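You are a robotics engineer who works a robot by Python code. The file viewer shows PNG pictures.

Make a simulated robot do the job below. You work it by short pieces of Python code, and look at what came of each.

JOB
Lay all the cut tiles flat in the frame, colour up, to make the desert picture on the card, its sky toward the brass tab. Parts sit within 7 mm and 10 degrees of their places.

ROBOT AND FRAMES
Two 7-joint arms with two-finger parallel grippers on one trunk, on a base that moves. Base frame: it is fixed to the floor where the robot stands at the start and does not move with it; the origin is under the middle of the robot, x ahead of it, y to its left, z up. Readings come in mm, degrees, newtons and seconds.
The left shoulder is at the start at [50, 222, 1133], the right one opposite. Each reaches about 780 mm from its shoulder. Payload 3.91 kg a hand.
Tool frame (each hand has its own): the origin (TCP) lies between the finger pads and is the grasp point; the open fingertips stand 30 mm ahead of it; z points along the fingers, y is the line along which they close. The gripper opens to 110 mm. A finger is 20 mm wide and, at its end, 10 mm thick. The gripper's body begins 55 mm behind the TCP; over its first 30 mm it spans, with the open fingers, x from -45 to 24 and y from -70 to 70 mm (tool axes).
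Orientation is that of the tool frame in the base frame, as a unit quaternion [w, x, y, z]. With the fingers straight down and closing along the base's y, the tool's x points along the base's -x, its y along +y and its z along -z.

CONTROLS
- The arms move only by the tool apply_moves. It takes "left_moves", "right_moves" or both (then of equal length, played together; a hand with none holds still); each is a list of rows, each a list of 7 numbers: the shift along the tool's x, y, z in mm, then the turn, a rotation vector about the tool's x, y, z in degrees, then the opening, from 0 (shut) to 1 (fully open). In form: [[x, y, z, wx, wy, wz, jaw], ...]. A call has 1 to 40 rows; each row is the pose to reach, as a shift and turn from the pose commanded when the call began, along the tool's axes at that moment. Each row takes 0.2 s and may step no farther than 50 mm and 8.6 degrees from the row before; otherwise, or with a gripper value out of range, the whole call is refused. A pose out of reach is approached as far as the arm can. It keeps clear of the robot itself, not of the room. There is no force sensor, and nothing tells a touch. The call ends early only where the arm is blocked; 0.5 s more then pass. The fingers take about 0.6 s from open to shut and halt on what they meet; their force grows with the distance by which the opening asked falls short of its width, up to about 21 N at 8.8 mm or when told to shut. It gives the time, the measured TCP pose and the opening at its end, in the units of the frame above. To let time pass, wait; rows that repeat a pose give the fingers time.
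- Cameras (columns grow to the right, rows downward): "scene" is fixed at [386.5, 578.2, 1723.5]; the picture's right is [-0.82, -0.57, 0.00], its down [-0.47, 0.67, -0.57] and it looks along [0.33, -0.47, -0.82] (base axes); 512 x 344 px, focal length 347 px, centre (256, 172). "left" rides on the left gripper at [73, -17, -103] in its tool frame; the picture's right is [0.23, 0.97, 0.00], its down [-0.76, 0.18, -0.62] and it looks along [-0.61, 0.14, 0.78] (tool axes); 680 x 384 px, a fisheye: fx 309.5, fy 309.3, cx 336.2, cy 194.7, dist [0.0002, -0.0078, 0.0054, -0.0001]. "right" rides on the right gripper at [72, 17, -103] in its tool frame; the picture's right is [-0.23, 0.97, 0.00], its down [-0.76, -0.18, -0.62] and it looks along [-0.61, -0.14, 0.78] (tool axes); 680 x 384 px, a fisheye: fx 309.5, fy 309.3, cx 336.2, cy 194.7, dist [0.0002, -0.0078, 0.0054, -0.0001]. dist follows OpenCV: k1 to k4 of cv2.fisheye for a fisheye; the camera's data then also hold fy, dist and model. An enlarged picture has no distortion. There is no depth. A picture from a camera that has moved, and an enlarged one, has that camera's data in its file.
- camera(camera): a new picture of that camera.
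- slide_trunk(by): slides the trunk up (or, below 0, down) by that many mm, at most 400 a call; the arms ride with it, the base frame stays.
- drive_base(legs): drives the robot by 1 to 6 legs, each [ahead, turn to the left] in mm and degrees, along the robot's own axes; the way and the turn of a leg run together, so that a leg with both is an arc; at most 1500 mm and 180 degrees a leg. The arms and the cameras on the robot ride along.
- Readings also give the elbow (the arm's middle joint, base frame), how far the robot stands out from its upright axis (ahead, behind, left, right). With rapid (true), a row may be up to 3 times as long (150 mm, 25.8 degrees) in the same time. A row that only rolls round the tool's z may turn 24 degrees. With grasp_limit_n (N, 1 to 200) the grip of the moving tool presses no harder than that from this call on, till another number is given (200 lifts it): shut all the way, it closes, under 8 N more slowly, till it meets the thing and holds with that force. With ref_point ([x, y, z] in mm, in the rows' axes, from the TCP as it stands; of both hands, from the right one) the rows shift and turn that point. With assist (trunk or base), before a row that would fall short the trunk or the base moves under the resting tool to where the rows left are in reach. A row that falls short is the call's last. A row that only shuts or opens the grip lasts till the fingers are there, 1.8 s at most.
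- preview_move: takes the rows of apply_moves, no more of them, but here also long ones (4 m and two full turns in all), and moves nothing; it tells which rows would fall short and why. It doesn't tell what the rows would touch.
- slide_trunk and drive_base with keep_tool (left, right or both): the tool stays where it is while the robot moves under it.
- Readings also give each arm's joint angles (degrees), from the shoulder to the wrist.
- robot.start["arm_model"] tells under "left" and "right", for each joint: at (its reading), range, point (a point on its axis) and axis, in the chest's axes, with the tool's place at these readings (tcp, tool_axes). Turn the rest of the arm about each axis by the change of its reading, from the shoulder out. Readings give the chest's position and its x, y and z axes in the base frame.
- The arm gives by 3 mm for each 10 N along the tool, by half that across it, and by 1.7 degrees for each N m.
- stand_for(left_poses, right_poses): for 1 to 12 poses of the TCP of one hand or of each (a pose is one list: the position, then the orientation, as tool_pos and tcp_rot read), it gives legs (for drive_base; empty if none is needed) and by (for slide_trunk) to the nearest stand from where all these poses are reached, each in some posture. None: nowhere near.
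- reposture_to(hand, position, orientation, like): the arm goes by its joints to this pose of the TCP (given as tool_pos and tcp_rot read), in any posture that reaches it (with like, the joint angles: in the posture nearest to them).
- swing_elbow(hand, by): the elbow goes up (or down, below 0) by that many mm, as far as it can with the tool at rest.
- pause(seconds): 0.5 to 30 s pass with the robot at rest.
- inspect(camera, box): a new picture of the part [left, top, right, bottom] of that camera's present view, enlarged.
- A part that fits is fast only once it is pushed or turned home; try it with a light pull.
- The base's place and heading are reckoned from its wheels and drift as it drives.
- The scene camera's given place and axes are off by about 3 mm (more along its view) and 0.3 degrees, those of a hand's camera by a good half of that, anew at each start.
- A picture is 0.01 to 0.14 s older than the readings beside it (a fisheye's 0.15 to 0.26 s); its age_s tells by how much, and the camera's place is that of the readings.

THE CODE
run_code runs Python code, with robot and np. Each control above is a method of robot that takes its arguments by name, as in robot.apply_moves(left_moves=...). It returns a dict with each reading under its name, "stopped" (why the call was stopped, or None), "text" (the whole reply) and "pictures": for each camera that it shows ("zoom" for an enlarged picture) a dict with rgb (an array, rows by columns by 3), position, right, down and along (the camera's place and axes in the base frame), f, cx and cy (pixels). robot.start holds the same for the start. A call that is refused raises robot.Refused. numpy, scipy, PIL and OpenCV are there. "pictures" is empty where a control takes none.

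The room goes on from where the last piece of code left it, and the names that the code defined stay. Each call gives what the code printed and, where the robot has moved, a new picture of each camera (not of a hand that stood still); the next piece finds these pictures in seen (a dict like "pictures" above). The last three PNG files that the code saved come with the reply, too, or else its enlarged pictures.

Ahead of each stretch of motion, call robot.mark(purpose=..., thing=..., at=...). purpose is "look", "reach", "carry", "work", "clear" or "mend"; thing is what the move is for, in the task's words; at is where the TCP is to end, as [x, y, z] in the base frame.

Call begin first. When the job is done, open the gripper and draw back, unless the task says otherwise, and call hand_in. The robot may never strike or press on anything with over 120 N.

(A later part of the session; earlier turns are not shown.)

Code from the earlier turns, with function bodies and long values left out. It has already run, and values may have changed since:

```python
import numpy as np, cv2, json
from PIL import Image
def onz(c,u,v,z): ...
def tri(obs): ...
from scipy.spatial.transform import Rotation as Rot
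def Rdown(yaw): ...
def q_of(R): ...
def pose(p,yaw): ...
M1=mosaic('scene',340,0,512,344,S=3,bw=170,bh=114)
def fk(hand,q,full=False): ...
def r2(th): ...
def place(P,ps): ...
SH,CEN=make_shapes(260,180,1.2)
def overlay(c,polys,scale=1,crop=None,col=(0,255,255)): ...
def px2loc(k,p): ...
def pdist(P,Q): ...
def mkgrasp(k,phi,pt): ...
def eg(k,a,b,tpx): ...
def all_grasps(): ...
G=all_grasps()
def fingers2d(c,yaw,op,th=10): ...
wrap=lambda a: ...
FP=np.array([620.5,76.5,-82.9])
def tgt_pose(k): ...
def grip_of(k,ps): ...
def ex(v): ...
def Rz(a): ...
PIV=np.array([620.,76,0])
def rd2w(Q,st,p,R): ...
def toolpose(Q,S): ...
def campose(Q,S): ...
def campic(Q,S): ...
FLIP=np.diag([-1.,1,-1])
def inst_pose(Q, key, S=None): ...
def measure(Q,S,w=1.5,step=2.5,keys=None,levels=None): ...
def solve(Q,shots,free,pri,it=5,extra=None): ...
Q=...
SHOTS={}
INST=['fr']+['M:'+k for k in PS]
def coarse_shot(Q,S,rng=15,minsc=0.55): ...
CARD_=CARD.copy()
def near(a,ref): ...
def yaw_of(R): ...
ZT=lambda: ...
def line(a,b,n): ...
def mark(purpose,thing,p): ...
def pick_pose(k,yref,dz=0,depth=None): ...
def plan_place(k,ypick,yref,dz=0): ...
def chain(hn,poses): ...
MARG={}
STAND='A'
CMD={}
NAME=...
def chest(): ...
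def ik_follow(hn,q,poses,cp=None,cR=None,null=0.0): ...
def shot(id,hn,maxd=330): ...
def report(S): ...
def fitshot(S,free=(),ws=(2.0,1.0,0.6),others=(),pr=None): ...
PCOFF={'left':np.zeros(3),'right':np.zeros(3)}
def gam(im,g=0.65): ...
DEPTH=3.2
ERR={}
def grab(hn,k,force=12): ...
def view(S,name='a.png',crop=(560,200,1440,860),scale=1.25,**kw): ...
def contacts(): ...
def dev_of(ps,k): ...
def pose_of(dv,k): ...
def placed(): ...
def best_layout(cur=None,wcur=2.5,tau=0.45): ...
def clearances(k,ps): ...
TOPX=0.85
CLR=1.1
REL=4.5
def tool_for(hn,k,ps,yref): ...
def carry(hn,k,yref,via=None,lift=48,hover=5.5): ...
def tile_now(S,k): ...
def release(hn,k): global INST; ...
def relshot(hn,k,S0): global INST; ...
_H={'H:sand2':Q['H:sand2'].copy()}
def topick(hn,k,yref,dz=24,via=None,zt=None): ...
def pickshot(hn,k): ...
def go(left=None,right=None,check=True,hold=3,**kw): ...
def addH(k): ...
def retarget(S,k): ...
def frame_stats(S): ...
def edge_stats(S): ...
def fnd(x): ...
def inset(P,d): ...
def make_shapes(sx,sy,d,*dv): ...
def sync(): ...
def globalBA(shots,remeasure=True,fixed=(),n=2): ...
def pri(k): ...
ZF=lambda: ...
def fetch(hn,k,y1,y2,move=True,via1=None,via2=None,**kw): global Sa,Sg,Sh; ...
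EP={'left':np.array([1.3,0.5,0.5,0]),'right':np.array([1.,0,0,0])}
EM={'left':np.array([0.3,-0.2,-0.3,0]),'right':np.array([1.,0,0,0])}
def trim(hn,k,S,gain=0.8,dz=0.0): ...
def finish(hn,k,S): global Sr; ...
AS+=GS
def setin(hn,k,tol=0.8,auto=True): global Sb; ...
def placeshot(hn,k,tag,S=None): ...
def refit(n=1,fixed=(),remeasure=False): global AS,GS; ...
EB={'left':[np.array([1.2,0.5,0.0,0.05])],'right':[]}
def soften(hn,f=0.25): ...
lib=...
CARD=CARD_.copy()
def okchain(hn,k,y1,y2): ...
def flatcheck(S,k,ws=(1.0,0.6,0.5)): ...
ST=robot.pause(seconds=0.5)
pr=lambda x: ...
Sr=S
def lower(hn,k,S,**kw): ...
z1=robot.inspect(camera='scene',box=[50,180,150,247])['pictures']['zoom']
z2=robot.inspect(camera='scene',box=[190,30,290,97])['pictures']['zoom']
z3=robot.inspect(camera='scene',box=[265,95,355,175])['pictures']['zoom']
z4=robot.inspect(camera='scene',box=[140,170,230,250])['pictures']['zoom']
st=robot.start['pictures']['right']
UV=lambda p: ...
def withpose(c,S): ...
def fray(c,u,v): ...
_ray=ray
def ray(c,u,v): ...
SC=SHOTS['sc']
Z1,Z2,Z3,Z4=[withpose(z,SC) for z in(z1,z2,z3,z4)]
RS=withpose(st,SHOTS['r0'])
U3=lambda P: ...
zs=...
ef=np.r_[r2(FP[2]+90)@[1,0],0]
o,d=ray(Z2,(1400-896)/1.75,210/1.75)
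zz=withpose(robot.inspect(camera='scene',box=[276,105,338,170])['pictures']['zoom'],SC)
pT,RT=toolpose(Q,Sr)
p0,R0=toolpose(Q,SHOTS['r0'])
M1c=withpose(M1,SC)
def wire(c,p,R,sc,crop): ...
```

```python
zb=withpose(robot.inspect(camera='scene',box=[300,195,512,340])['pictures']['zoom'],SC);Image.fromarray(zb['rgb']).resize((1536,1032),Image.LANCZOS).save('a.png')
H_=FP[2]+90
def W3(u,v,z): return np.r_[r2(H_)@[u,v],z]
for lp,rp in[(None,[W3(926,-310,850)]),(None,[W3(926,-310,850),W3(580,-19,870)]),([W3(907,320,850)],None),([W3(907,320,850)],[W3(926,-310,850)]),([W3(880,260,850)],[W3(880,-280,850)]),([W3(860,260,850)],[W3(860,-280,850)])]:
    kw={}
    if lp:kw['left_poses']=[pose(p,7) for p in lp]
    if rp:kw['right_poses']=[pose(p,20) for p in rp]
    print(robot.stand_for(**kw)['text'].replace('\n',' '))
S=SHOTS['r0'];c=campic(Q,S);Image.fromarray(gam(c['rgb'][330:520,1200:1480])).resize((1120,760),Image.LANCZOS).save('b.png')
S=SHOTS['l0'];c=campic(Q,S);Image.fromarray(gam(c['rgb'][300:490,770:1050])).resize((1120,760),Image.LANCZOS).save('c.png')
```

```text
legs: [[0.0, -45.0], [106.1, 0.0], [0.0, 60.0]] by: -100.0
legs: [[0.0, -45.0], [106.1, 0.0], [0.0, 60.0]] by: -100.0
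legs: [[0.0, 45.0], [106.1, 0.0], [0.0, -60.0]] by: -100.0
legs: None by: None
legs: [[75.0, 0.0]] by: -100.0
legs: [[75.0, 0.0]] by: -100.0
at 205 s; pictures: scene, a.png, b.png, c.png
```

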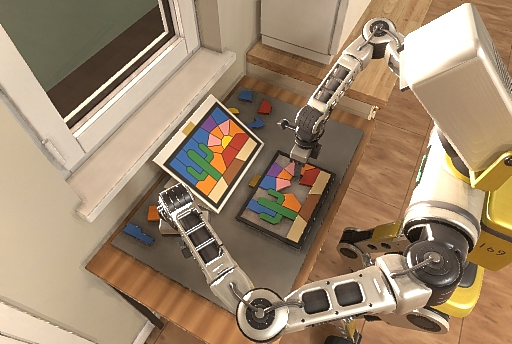

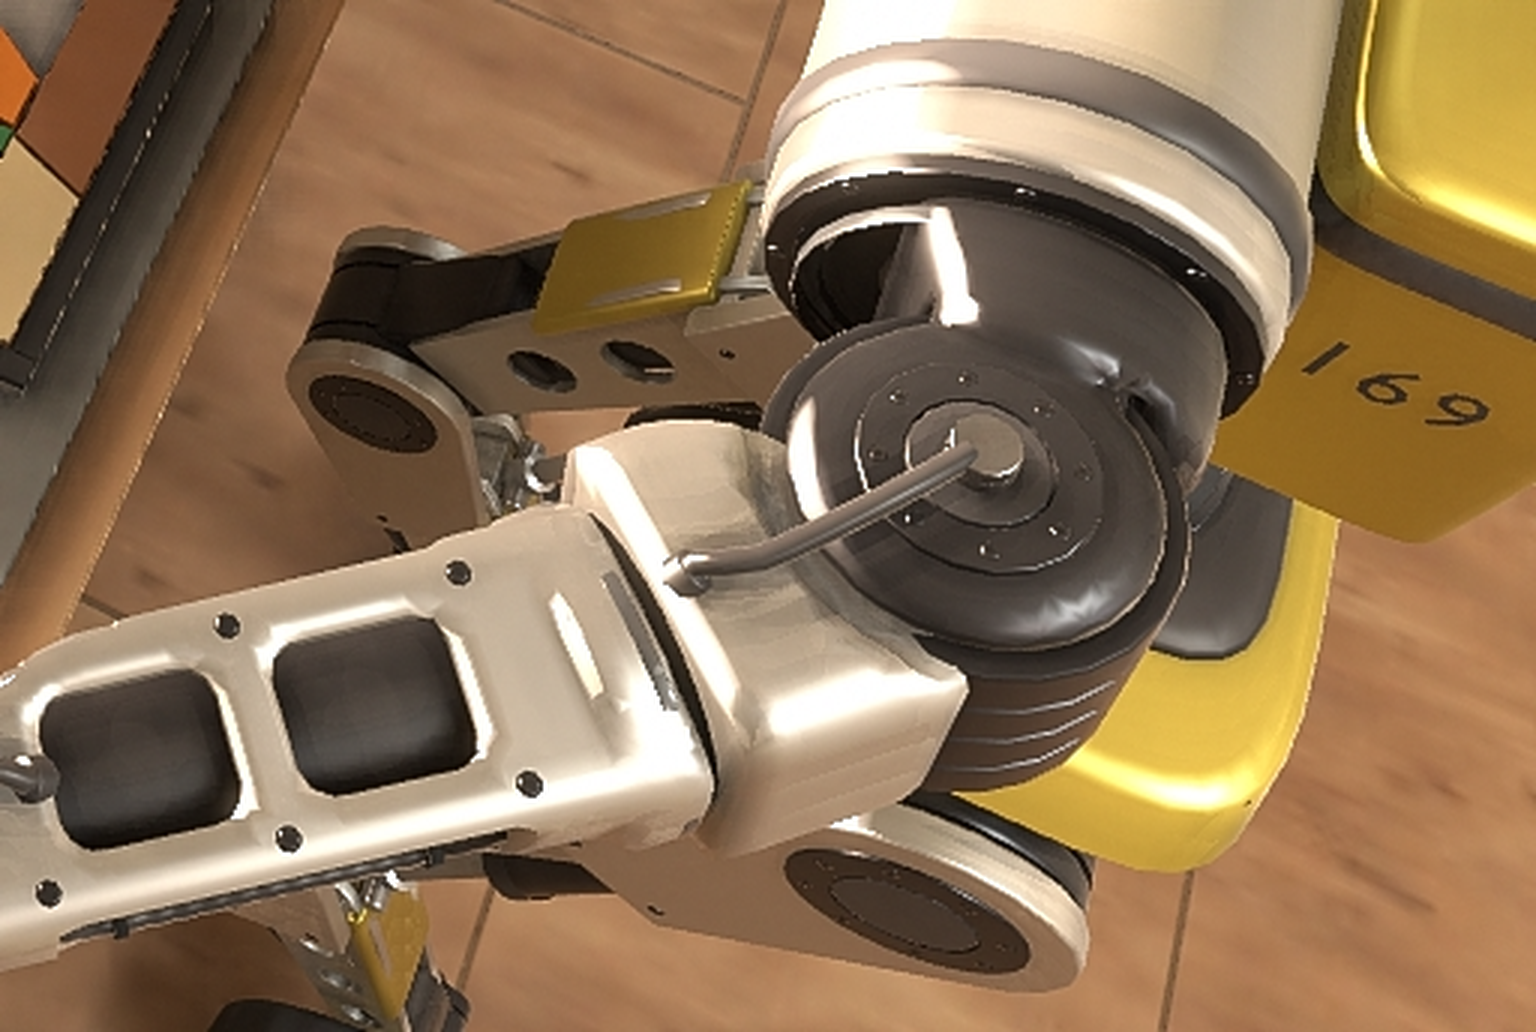

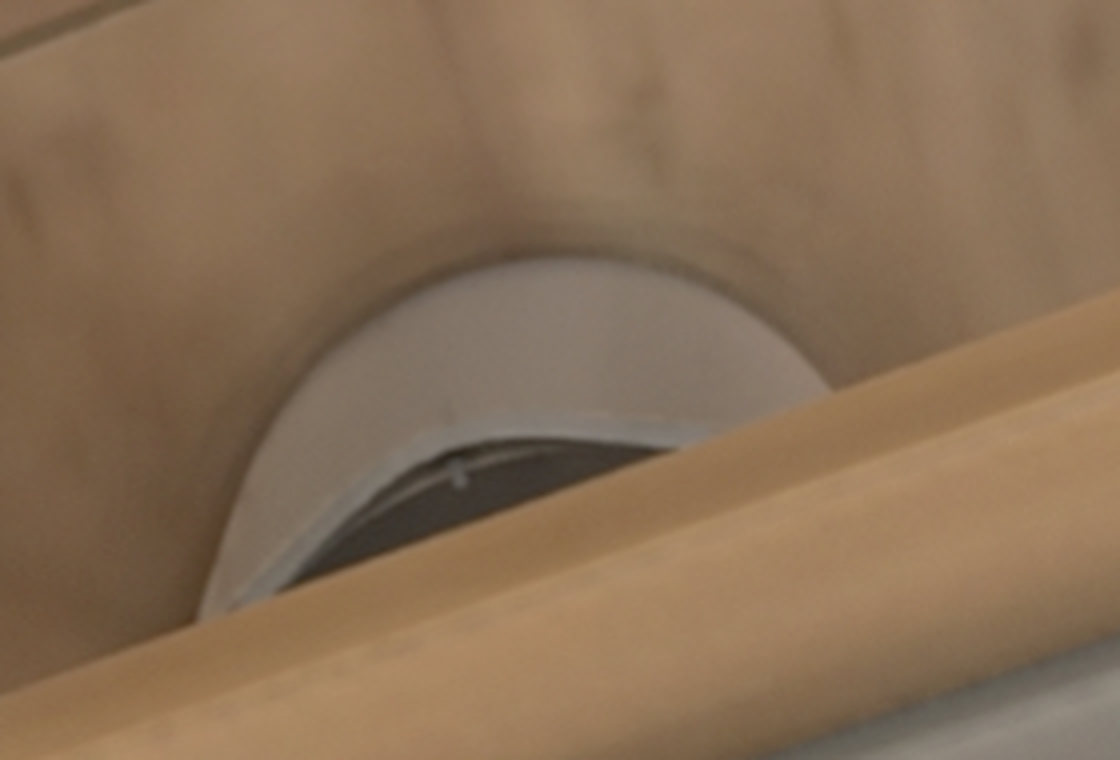

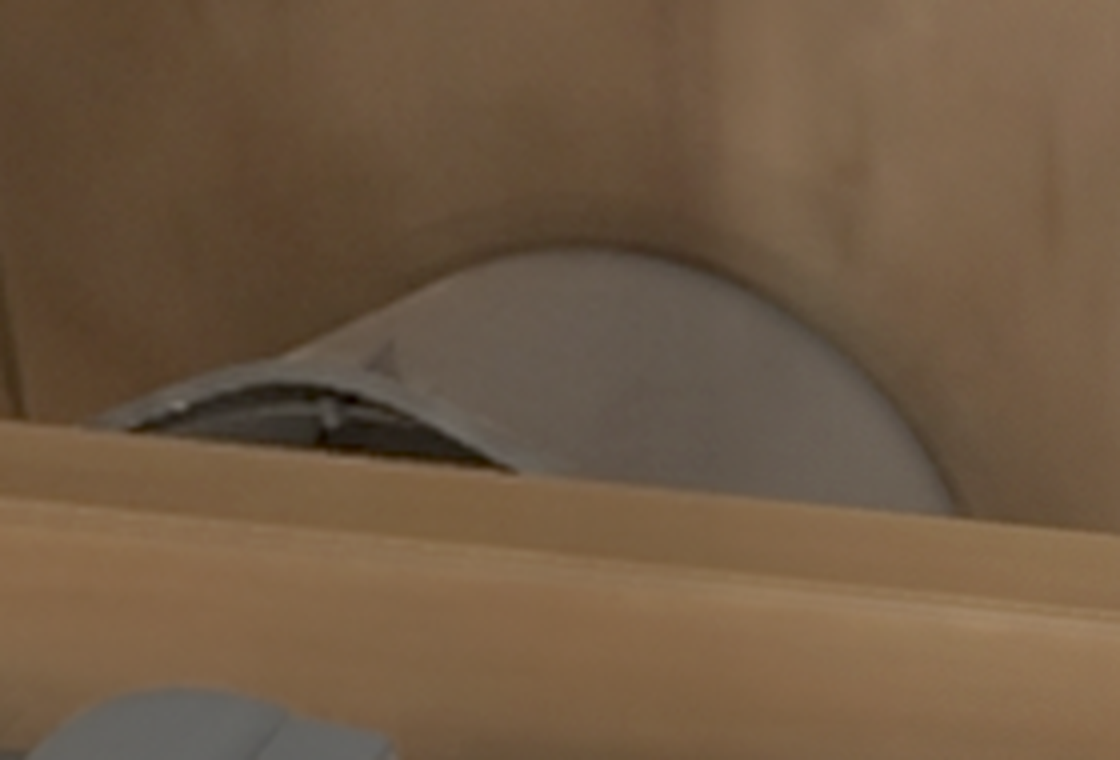

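```python
lib10=r'''
def v6(a): a=np.array(a,float);return np.concatenate([a,np.zeros(a.shape[:-1]+(6-a.shape[-1],))],-1)
def Rof(q): return Rdown(q[3])@ex([0,-q[5],0])
def torows(hn,P):
    a=v6(CMD[hn]);R0=Rof(a);out=[];prev=np.zeros(3)
    for q in v6(P):
        rv=Rot.from_matrix(R0.T@Rof(q)).as_rotvec(degrees=True);n=np.linalg.norm(rv)
        if n>1 and np.linalg.norm(rv*(1-360/n)-prev)<np.linalg.norm(rv-prev): rv=rv*(1-360/n)
        prev=rv;out.append([float(v) for v in list(R0.T@(q[:3]-a[:3]))+list(rv)+[np.clip(q[4]/110,0,1)]])
    return out
def okrows(a,P):
    D=np.diff(np.r_[[v6(a)],v6(P)],axis=0);return np.linalg.norm(D[:,:3],axis=1).max()<46 and np.hypot(D[:,3],D[:,5]).max()<8.45
def pick_pose(k,yref,dz=0,depth=None):
    c,y=grip_of(k,Q['M:'+k]);y=yref+(y-yref+90)%180-90;lam=LEAN.get(k,0)
    d=(DEPTH if lam==0 else 4.4-10*np.sin(np.radians(lam)))
    q=np.array([c[0],c[1],ZT()-d,y,G[k]['w']+MARG.get(k,12),lam]);q[:3]-=30*Rof(q)[:,2]
    q[2]+=dz;q[:3]+=Rdown(y)[:,0]*dz*SLANT.get(k,0);return q
def plan_place(k,ypick,yref,dz=0):
    c,y=grip_of(k,tgt_pose(k));y=near(ypick+FP[2]-Q['M:'+k][2],yref)
    q=np.array([c[0],c[1],ZF()+Q['thk'][0]-DEPTH+dz,y,0,LEAN.get(k,0)]);q[:3]-=30*Rof(q)[:,2];return q
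def tool_for(hn,k,ps,yref):
    H=Q['H:'+k];yaw=near(ps[2]-H[3],yref);lam=H[5] if LEAN.get(k,0) else 0;R=Rof([0,0,0,yaw,0,lam]);off=R@H[:3]
    xy=ps[:2]-off[:2];zset=ZF()+Q['thk'][0]-off[2];low=30*np.cos(np.radians(lam))+10*np.sin(np.radians(lam))
    F=fingers2d(xy+30*R[:2,2],yaw,G[k]['w']-0.5,th=10+REL/2+1.5)
    over=[j for j in placed() if j!=k and min(pdist(f,place(SH[j],Q['I:'+j])) for f in F)<1.0]
    z=max(zset+0.1,ZF()+Q['thk'][0]+TOPX+CLR+low) if over else zset+0.1
    return np.array([xy[0],xy[1],z,yaw,0,lam]),zset,over
def inhand_init(S,key_from,k):
    p,R=toolpose(Q,S);q,Rq=inst_pose(Q,key_from);M=FLIP@R.T@Rq;M1_=ex([0,-LEAN.get(k,0),0])@M;yaw=np.degrees(np.arctan2(M1_[1,0],M1_[0,0]))
    tl=Rot.from_matrix(M@Rz(-yaw)).as_rotvec(degrees=True) if LEAN.get(k,0) else np.zeros(3)
    Q['H:'+k]=np.r_[R.T@(q-p),yaw,tl[:2]]
def gpts(hn,op):
    g=lambda x,y,z:np.array([[a,b,c] for a in np.linspace(*x,5) for b in np.linspace(*y,7) for c in np.linspace(*z,6)])
    a=np.linspace(0,2*np.pi,24);cy=lambda r,z0,z1:np.concatenate([np.c_[r*np.cos(a),r*np.sin(a),np.full(24,z)] for z in np.linspace(z0,z1,8)])
    s=-1 if hn=='left' else 1
    return dict(body=g((-24,24),(-54,54),(-55,-105)),bulge=g((-46,-24),(-23,23),(-66,-112)),flange=cy(36,-105,-150),wrist=cy(50,-150,-235),
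      cam=g((62,104),(s*-2,s*42),(-92,-135)),fing=np.r_[g((-11,11),(op/2,op/2+12),(30,-55)),g((-11,11),(-op/2,-op/2-12),(30,-55))])
def boxd(P,lo,hi):
    d=np.maximum(np.array(lo)-P,P-np.array(hi));return np.linalg.norm(np.maximum(d,0),axis=1)+np.minimum(d.max(1),0)
def room(hn,P,op=None):
    best={};Rt=Rz(-(FP[2]+90));Cd=CARD_@Rt.T;e=Cd[3]-Cd[0];e[1]=0;Lc=np.linalg.norm(e);e/=Lc;Bc=np.array([e,[0,1,0],np.cross(e,[0,1,0])])
    P=v6(P);P=np.concatenate([np.linspace(P[i],P[min(i+1,len(P)-1)],3)[:2] for i in range(len(P))])
    for i,q in enumerate(P):
        for part,X in gpts(hn,op or q[4]).items():
            Wp=(X@Rof(q).T+q[:3])@Rt.T
            for nm,d in(('sill',boxd(Wp,[982,-336,954],[1100,381,981])),('wall',1017-Wp[:,0]),('card',boxd((Wp-Cd[0])@Bc.T,[0,-302,-8],[Lc,0,1])),('counter',boxd(Wp,[440,-1000,0],[1020,-455,900]))):
                if d.min()<best.get(nm,(1e9,))[0]:best[nm]=(round(float(d.min()),1),part,i//2)
    return best
'''
LEAN={'sun':10,'or1':0,'blue5':0};SLANT={'sun':0.5,'blue5':1.0,'or1':1.0}
exec(lib10)
for f in('traj','glide','line','descend'):
    def mk(fn): return lambda a,b,*r,**kw:fn(v6(a),v6(b),*r,**kw)
    globals()[f]=mk(globals()[f])
for hn in CMD:CMD[hn]=v6(CMD[hn])
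_ag=all_grasps
def all_grasps():
    G=_ag();G['blue5']=eg('blue5','P3','P4',190);G['or1']=mkgrasp('or1',0,px2loc('or1',(0,772)));G['blue1']=mkgrasp('blue1',0,px2loc('blue1',(0,425)))
    G['sun']=mkgrasp('sun',90,np.array([SUNOFF,0.]));return G
_pri6=pri
def pri(k): return (_H[k],[1,1,0.15,1.5,0.35,0.35]) if k in _H and LEAN.get(k[2:],0) else _pri6(k)
print(Q['M:sun'],Q['M:blue5'])
SUNOFF=3;sync()
for hn,k,y in(('right','sun',39),('right','blue5',20),('right','blue3',61),('right','blue3',-119),('right','red1',-74),('right','red1',106),('left','or1',-51),('left','blue1',9),('left','or3',-55)):
    a=pick_pose(k,y);print(k,UV(a).round(),a[3].round(),'w %.1f off %.1f'%(G[k]['w'],np.linalg.norm(G[k]['c'])),room(hn,np.linspace(a,pick_pose(k,y,48),9)))
sh6=v6(np.r_[W3(-86,0,0)])
for seq in([('sun',-321,-263),('blue5',-340,-281),('red1',-254,-83),('blue3',-119,7)],):
    for k,y1,y2 in seq:
        a=pick_pose(k,y1,24);b=plan_place(k,a[3],y2,14);print(k,chain('right',[CMD['right']+[0,0,40,0,0,0],a+sh6,pick_pose(k,y1)+sh6,a+sh6,b+sh6+[0,0,30,0,0,0],b+sh6,b+sh6-[0,0,10,0,0,0]])[:200])
```

```text
[ 961.38131937 -101.58515992 -141.26347746] [ 964.59393763 -197.02403309 -143.63680972]
sun [ 935. -227.] 39.0 w 25.1 off 3.5 {'sill': (11.3, 'bulge', 0), 'wall': (41.0, 'bulge', 0), 'card': (25.3, 'body', 0), 'counter': (159.1, 'body', 7)}
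blue5 [ 921. -322.] 18.0 w 51.7 off 13.1 {'sill': (11.5, 'bulge', 0), 'wall': (46.2, 'wrist', 0), 'card': (116.7, 'body', 0), 'counter': (74.3, 'body', 2)}
blue3 [ 848. -185.] 61.0 w 16.7 off 22.8 {'sill': (76.5, 'body', 8), 'wall': (111.5, 'body', 8), 'card': (13.0, 'fing', 6), 'counter': (188.4, 'cam', 0)}
blue3 [ 848. -185.] -119.0 w 16.7 off 22.8 {'sill': (39.5, 'cam', 0), 'wall': (74.5, 'cam', 0), 'card': (6.9, 'cam', 0), 'counter': (218.6, 'body', 0)}
red1 [ 841. -296.] -74.0 w 40.7 off 2.4 {'sill': (84.1, 'body', 8), 'wall': (119.1, 'body', 8), 'card': (63.4, 'cam', 0), 'counter': (111.1, 'bulge', 0)}
red1 [ 841. -296.] 106.0 w 40.7 off 2.4 {'sill': (84.1, 'body', 8), 'wall': (119.1, 'body', 8), 'card': (104.4, 'bulge', 0), 'counter': (64.3, 'cam', 0)}
or1 [917. 248.] -51.0 w 56.6 off 11.0 {'sill': (6.7, 'body', 0), 'wall': (41.7, 'body', 0), 'card': (43.1, 'bulge', 0), 'counter': (652.1, 'bulge', 0)}
blue1 [912. 320.] 9.0 w 18.7 off 22.4 {'sill': (23.1, 'bulge', 0), 'wall': (55.1, 'wrist', 0), 'card': (111.5, 'body', 0), 'counter': (720.2, 'body', 0)}
or3 [852. 265.] -55.0 w 25.8 off 6.3 {'sill': (71.4, 'body', 8), 'wall': (106.4, 'body', 8), 'card': (69.7, 'bulge', 0), 'counter': (668.4, 'bulge', 0)}
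sun right hand would fall short: row 9, 10 (row 9: joint 3, 7 at its end (1 is at the shoulder); short by 12.0 mm and 1.0 degrees; another posture of the arm reaches the last pose; with assist the robot l
blue5 right hand would fall short: row 7, 8, 9 (row 7: joint 6, 7 at its end (1 is at the shoulder); short by 39.0 mm and 7.0 degrees; another posture of the arm reaches the last pose; with assist the robot
red1 every row is in reach
blue3 every row is in reach
at 205 s; pictures: scene
```

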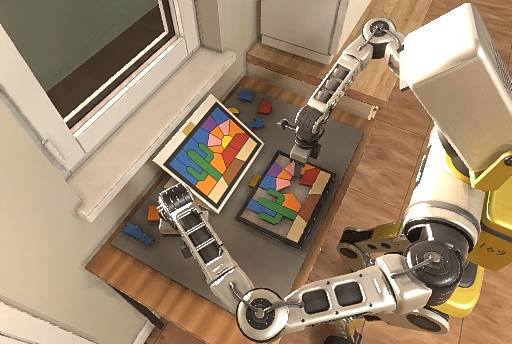

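```python
up=CMD['right']+[0,0,60,0,0,0];up[4]=G['red1']['w']+12
tg=pick_pose('red1',-74,75)+sh6
o=ik_follow('right',ST['right_joint angles'],list(np.linspace(CMD['right'],up,4))+list(np.linspace(up,tg,10)))
q0=o[3][0];q1=o[-1][0].copy();print(q0.round(),q1.round())
q1[4]+=180;q1[5]*=-1;q1[6]=wrap(q1[6]+180);print('flipped',q1.round())
cp,cR=rd2w(Q,STAND,*chest());P,R=fk('right',q1);print((cp+cR@P).round(),tg.round(),yaw_of(cR@R))
for t in np.linspace(0,1,9):
    P,R,pts=fk('right',q0+t*(q1-q0),True);P=cp+cR@P;R=cR@R
    X=np.concatenate(list(gpts('right',53).values()))@R.T+P;Xu=X@Rz(-H_).T
    print(round(t,2),'tcp',U3(P),'umax %.0f zmin %.0f v %.0f..%.0f'%(Xu[:,0].max(),Xu[:,2].min(),Xu[:,1].min(),Xu[:,1].max()))
QF=q1;print(U3(np.array(ST['left_tool_pos'])),U3(np.array(ST['left_elbow'])))
```

```text
[ 106.   29. -111.  110.  -82.   73.   77.] [ 100.   43. -109.   76.  -80.   80.  -68.]
flipped [ 100.   43. -109.   76.  100.  -80.  112.]
[ 786. -199.  924.] [ 786. -199.  924.  -74.   53.    0.] -73.54754411524485
0.0 tcp [615. -98. 923.] umax 719 zmin 893 v -153..-44
0.12 tcp [606. -31. 947.] umax 725 zmin 903 v -179..18
0.25 tcp [ 646.   17. 1000.] umax 725 zmin 957 v -199..62
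0.38 tcp [ 728.   18. 1052.] umax 774 zmin 978 v -216..55
0.5 tcp [ 819.  -36. 1073.] umax 869 zmin 993 v -246..13
0.62 tcp [ 879. -126. 1052.] umax 920 zmin 993 v -269..-77
0.75 tcp [ 883. -217. 1000.] umax 925 zmin 955 v -287..-129
0.88 tcp [ 833. -278.  947.] umax 882 zmin 903 v -324..-157
1.0 tcp [ 755. -296.  924.] umax 812 zmin 894 v -346..-186
[764. 282. 902.] [ 499.  398. 1088.]
at 205 s; pictures: none, as the robot has not moved
```

```python
import inspect as _i
print(lib[:900] if False else '')
r=robot.camera(camera='scene')
z=robot.inspect(camera='scene',box=[120,20,400,230])
Image.fromarray(z['pictures']['zoom']['rgb']).save('a.png')
print(ST['text'])
print('tg',tg,'QF',QF,'up',up)
print(ERR,EM,EP,EB)
print({k:(MARG.get(k),LEAN.get(k),SLANT.get(k),round(G[k]['w'],1)) for k in ['red1','blue5','sun','blue3','or3','or1','blue1']})
print([x for x in INST], PIV)
```

```text
t: 204.8
left_tool_pos: [722.5, 375.2, 901.7]
left_tcp_rot: [0.001, 0.452, 0.892, -0.002]
left_opening: 37.3
left_joint angles: [77.5, 43.3, -76.3, 72.3, 80.0, -92.0, -33.0]
left_elbow: [445.1, 457.0, 1087.6]
right_tool_pos: [623.3, -21.1, 862.5]
right_tcp_rot: [0.001, 0.998, 0.067, -0.002]
right_opening: 53.2
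right_joint angles: [99.1, 27.4, -115.8, 108.0, -88.5, 67.1, 77.8]
right_elbow: [585.6, -283.0, 1164.6]
right joints allow a turn about the tool's z of: [90.0, -250.0]
trunk travel left (down, up): [-375.0, 107.0]
robot x, y, heading: [223.2, 17.2, 7.0]
stands out: [600.0, 293.0, 478.0, 410.0]
chest position: [224.3, 16.5, 1130.7]
chest axes: [[0.9924, 0.1231, 0.0], [-0.1231, 0.9924, 0.0], [0.0, 0.0, 1.0]]
tg [ 785.80996337 -199.06398921  923.63417346  -73.54586271   52.68275757
    0.        ] QF [  99.50494254   43.32169729 -109.02031824   76.42412574   99.7783225
  -79.6296841   111.67869009] up [ 622.66535212  -20.70134564  922.88322851 -172.4806156    52.68275757
    0.        ]
{'left': array([ 1.1390431 ,  0.14192061, -0.35868428,  0.15038644]), 'right': array([ 1.26023919, -0.31344886,  0.07291705,  0.22109787])} {'left': array([0.72651884, 0.57161911, 0.01737314, 0.07135388]), 'right': array([ 0.59566679, -0.01597736, -0.47094608,  0.20774971])} {'left': array([ 1.09958014,  0.64941397, -0.34087682, -0.02761899]), 'right': array([ 0.65952874, -0.33913445,  0.12063377, -0.08863493])} {'left': [array([1.2 , 0.5 , 0.  , 0.05])], 'right': [array([ 0.45, -0.08,  0.1 ,  0.05]), array([ 0.45, -0.08,  0.1 ,  0.05]), array([ 1.18708636, -0.17257485, -0.33067582,  0.16274234]), array([ 0.71373481, -0.08652709, -0.17558028,  0.0232943 ]), array([ 1.26023919, -0.31344886,  0.07291705,  0.22109787])]}
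{'red1': (None, None, None, np.float64(40.7)), 'blue5': (None, 0, 1.0, np.float64(51.7)), 'sun': (None, 10, 0.5, np.float64(25.1)), 'blue3': (None, None, None, np.float64(16.7)), 'or3': (None, None, None, np.float64(25.8)), 'or1': (None, 0, 1.0, np.float64(56.6)), 'blue1': (None, None, None, np.float64(18.7))}
['fr', 'M:blue1', 'M:or1', 'M:or3', 'M:red1', 'M:blue3', 'M:blue5', 'M:sun', 'I:sand2', 'I:or2', 'I:blue2', 'I:armL', 'I:blue4', 'I:trunk', 'I:pink1', 'I:purple', 'I:or4', 'I:sand1', 'I:brown', 'I:armR', 'I:pink2', 'I:red2', 'I:or5'] [620.  76.   0.]
at 205 s; pictures: a.png
```

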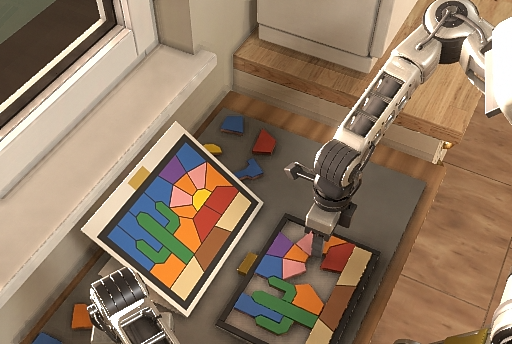

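```python
du=np.r_[np.cos(np.radians(7.0)),np.sin(np.radians(7.0)),0,0,0,0]
print('left',room('left',np.linspace(CMD['left'],CMD['left']+92*du,6)))
print('right',room('right',np.linspace(tg,tg+92*du,6)))
print(pick_pose('red1',-74,0),pick_pose('red1',-74,24), tg+88*du)
print(Rdown(-54)[:,0])
print(robot.preview_move(right_moves=torows('right',line(CMD['right'],up,4)))['text'])
```

```text
left {'sill': (67.9, 'body', 5), 'wall': (102.9, 'body', 5), 'card': (103.9, 'fing', 5), 'counter': (688.5, 'bulge', 5)}
right {'sill': (78.1, 'body', 5), 'wall': (113.1, 'body', 5), 'card': (115.5, 'cam', 5), 'counter': (141.8, 'bulge', 5)}
[ 871.1351482  -188.31164841  848.63417346  -73.54586271   52.68275757
    0.        ] [ 871.1351482  -188.31164841  872.63417346  -73.54586271   52.68275757
    0.        ] [ 873.15402471 -188.33948699  923.63417346  -73.54586271   52.68275757
    0.        ]
[-0.58778525  0.80901699  0.        ]
every row is in reach
at 205 s; pictures: scene
```

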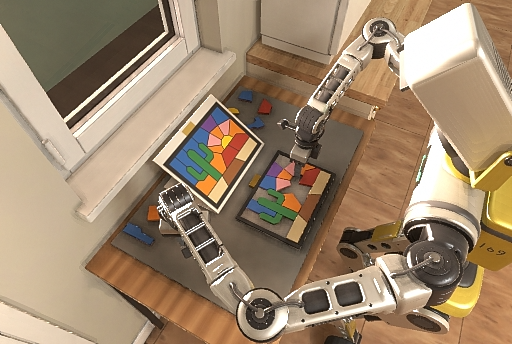

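```python
mark('clear',NAME['or5'],up)
u0=up.copy();u0[4]=CMD['right'][4]
go(right=line(CMD['right'],u0,4),hold=0)
mark('reach',NAME['red1'],pick_pose('red1',-74))
ST=robot.reposture_to(hand='right',position=[float(v) for v in tg[:3]],orientation=[float(v) for v in q_of(Rof(tg))],like=[float(v) for v in QF])
CMD['right']=tg.copy();CMD['right'][4]=u0[4]
print(ST['text'])
```

```text
t: 210.6
left_tool_pos: [722.5, 375.1, 901.4]
left_tcp_rot: [0.001, 0.452, 0.892, -0.002]
left_opening: 37.3
left_joint angles: [77.0, 43.2, -76.4, 72.1, 79.8, -91.4, -33.1]
left_elbow: [446.7, 458.8, 1090.8]
right_tool_pos: [786.4, -198.9, 923.0]
right_tcp_rot: [0.001, 0.6, 0.8, -0.001]
right_opening: 53.2
right_joint angles: [95.8, 43.7, -103.8, 76.1, 96.3, -81.6, 112.0]
right_elbow: [550.5, -358.6, 1150.6]
trunk travel left (down, up): [-375.0, 107.0]
robot x, y, heading: [223.2, 17.2, 7.0]
stands out: [600.0, 293.0, 478.0, 481.0]
chest position: [224.6, 16.8, 1134.5]
chest axes: [[0.9924, 0.1231, 0.0001], [-0.1231, 0.9924, 0.0], [-0.0001, 0.0, 1.0]]
at 211 s; pictures: scene, right
```

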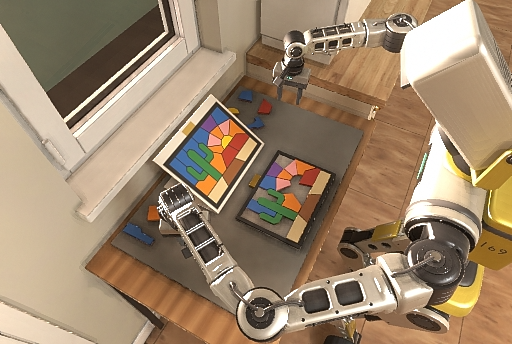

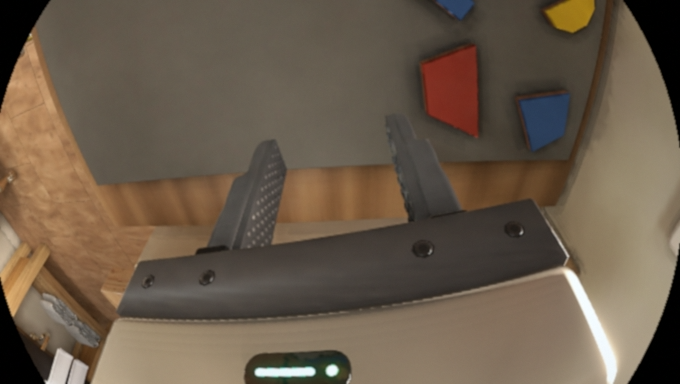

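```python
sc=seen['scene']
for px in [(261,37),(333,55),(248,40),(383,100)]:
    p=onz(sc,px,890) if True else None
    print(px,np.round(p),np.round(UV(p)))
S=shot('preB','right');fitshot(S,ws=(3,1.5,0.8));report(S);view(S,'a.png',crop=(700,0,2000,700),scale=1)
print(S['pic']['rgb'].shape)
```

```text
Traceback (most recent call last):
  File "code93", line 3, in <module>
    p=onz(sc,px,890) if True else None
      ~~~^^^^^^^^^^^
TypeError: onz() missing 1 required positional argument: 'z'
at 211 s; pictures: none, as the robot has not moved
```

```python
for px in [(261,37),(333,55),(248,40),(383,100)]:
    p=onz(sc,px[0],px[1],890)
    print(px,np.round(p),np.round(UV(p)))
S=shot('preB','right');fitshot(S,ws=(3,1.5,0.8));report(S);view(S,'a.png',crop=(700,0,2000,700),scale=1)
print(S['pic']['rgb'].shape, UV(np.array(ST['right_elbow'])))
```

```text
(261, 37) [1082. -448.  890.] [1017. -580.]
(333, 55) [ 791. -512.  890.] [ 721. -606.]
(248, 40) [1113. -402.  890.] [1054. -538.]
(383, 100) [ 535. -391.  890.] [ 482. -455.]
preB band n81 -0.05/0.12 bot n72 -0.08/0.12 top n81 -0.05/0.09
  actual-cmd [ 0.28  0.73 -0.56  0.04] tilt [-0.14 -0.03] vis-read [ 0.37  0.84 -0.03  0.02  0.    0.06] op 53.2 tips over mat 79.95
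(1060, 2000, 3) [ 501.34563771 -424.61366152]
at 211 s; pictures: a.png
```

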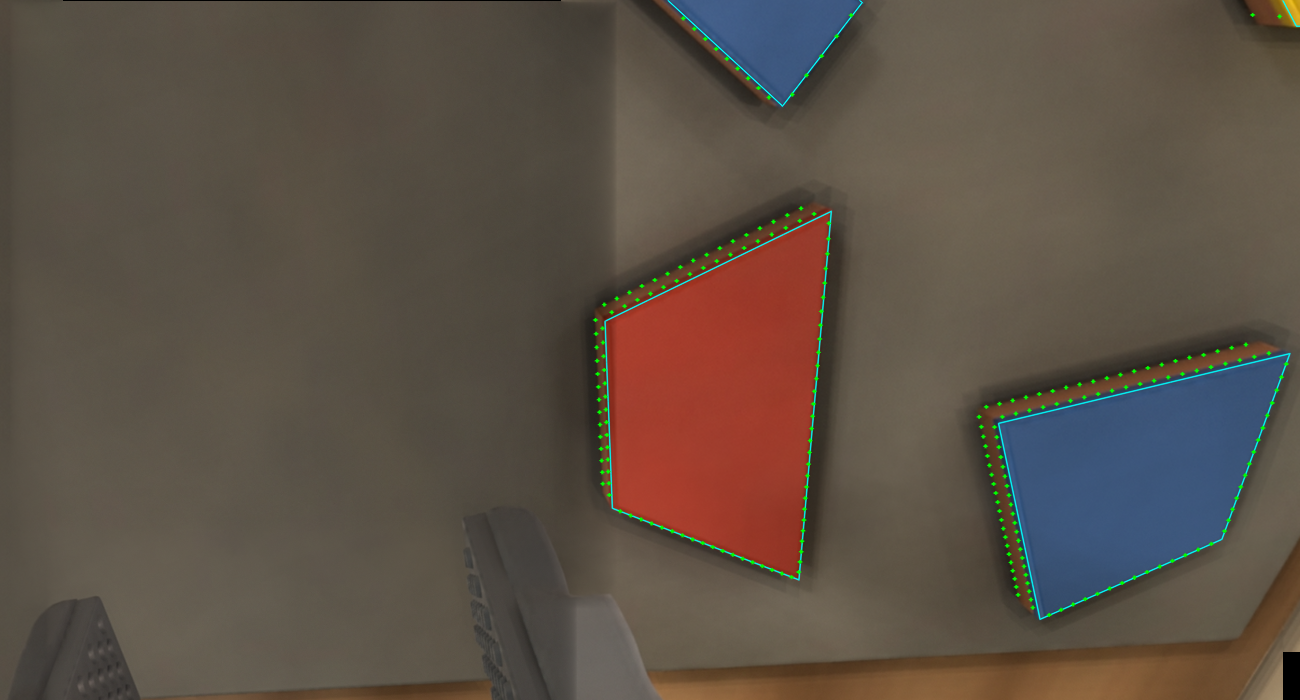

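```python
AS.append(S)
STA=ST
mark('reach',NAME['red1'],pick_pose('red1',-74))
ST=robot.drive_base(legs=[[88,0]])
print(ST['text'])
```

```text
t: 211.9
left_tool_pos: [809.4, 385.6, 901.5]
left_tcp_rot: [0.0, 0.453, 0.892, -0.003]
left_opening: 37.3
left_joint angles: [77.0, 43.2, -76.4, 72.2, 79.8, -91.4, -33.0]
left_elbow: [530.9, 468.9, 1090.3]
right_tool_pos: [870.9, -188.7, 922.1]
right_tcp_rot: [0.001, 0.6, 0.8, -0.002]
right_opening: 53.2
right_joint angles: [95.8, 43.7, -103.8, 76.1, 96.3, -81.6, 112.0]
right_elbow: [634.5, -352.1, 1154.7]
trunk travel left (down, up): [-377.0, 105.0]
robot x, y, heading: [304.8, 29.3, 6.7]
stands out: [600.0, 293.0, 478.0, 481.0]
chest position: [309.2, 26.5, 1134.6]
chest axes: [[0.9926, 0.1215, -0.0006], [-0.1215, 0.9926, 0.0], [0.0006, 0.0001, 1.0]]
at 212 s; pictures: scene, right, left
```

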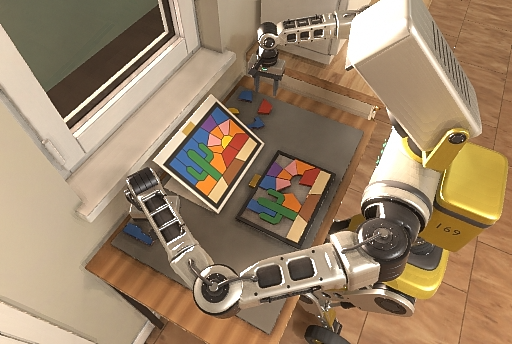

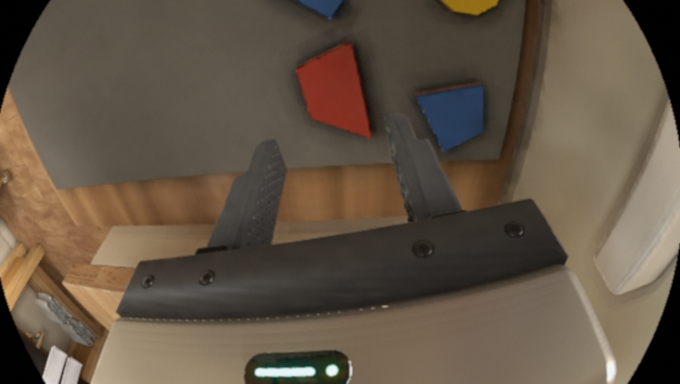

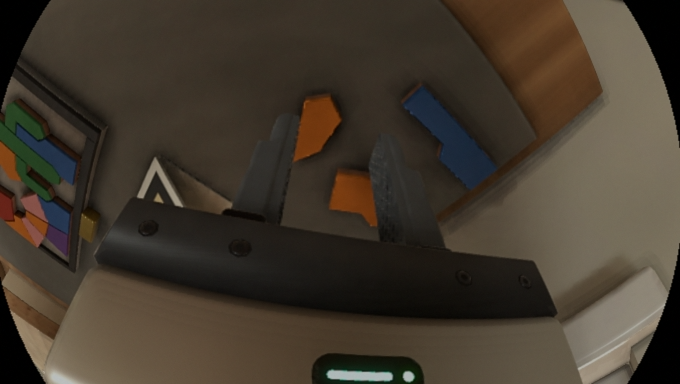

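```python
r=robot.camera(camera='right');print(r['text']);print([k for k in r])
pc=r['pictures']['right'];print(pc['position'],seen['right']['position'],pc.get('age_s'))
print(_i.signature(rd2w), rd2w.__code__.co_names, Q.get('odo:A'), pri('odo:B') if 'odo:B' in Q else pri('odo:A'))
print([k for k in Q if k.startswith('odo')])
```

```text
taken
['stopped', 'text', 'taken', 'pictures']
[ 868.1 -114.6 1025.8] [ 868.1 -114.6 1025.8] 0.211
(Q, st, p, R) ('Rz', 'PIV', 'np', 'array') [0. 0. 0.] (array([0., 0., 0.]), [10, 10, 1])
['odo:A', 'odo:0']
at 212 s; pictures: none, as the robot has not moved
```

```python
STAND='B';Q['odo:B']=np.zeros(3)
CMD['right']=CMD['right']+np.r_[85.6,10.4,0,0,0,0];CMD['left']=CMD['left']+np.r_[87,10.4,0,0,0,0]
SB={}
for hn in('right','left'):
    S=shot('B'+hn,hn);print(hn,S['p1'],S['pc'],S['p']);S['p']=S['pc']+S['R']@PCOFF[hn];SB[hn]=S
    print(coarse_shot(Q,S))
for w in(3,1.5,0.8,0.6):
    for S in SB.values():
        S['rob']=max(0.2,w/4);measure(Q,S,w,levels=('top','it','ib','band') if w>1.2 else None)
    solve(Q,list(SB.values()),['odo:B']+['S:'+S['id'] for S in SB.values()],pri,it=3)
print(Q['odo:B'])
for S in SB.values():report(S)
view(SB['right'],'a.png',crop=(500,0,1800,700),scale=1);view(SB['left'],'b.png',crop=(0,200,2000,1060),scale=1)
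```

```text
right [ 870.9 -188.7  922.1] [ 871.94691193 -189.0069603   923.18028685] [ 871.42345597 -188.85348015  922.64014342]
(array([-0.49369129, -0.61173206,  0.        ]), array([0.2, 0.2]))
left [809.4 385.6 901.5] [808.88789314 385.46071551 901.94134069] [809.14394657 385.53035776 901.72067034]
(array([-0.42176314,  0.20679434,  0.        ]), array([1.3, 1.3]))
[-0.31512078  0.86082098  0.05566352]
Bright band n54 -0.05/0.19 bot n40 0.02/0.14 top n117 0.02/0.05
  actual-cmd [0.38 1.04 0.77 0.01] tilt [-0.27 -0.01] vis-read [-0.1   0.28  1.23  0.03 -0.08  0.04] op 53.2 tips over mat 81.29
Bleft band n79 0.01/0.16 bot n28 -0.14/0.21 top n77 -0.02/0.09
  actual-cmd [-0.63  0.83  0.79  0.13] tilt [-0.34 -0.01] vis-read [ 0.1  -0.28  1.09 -0.03 -0.04 -0.02] op 37.3 tips over mat 59.91
at 212 s; pictures: a.png, b.png
```

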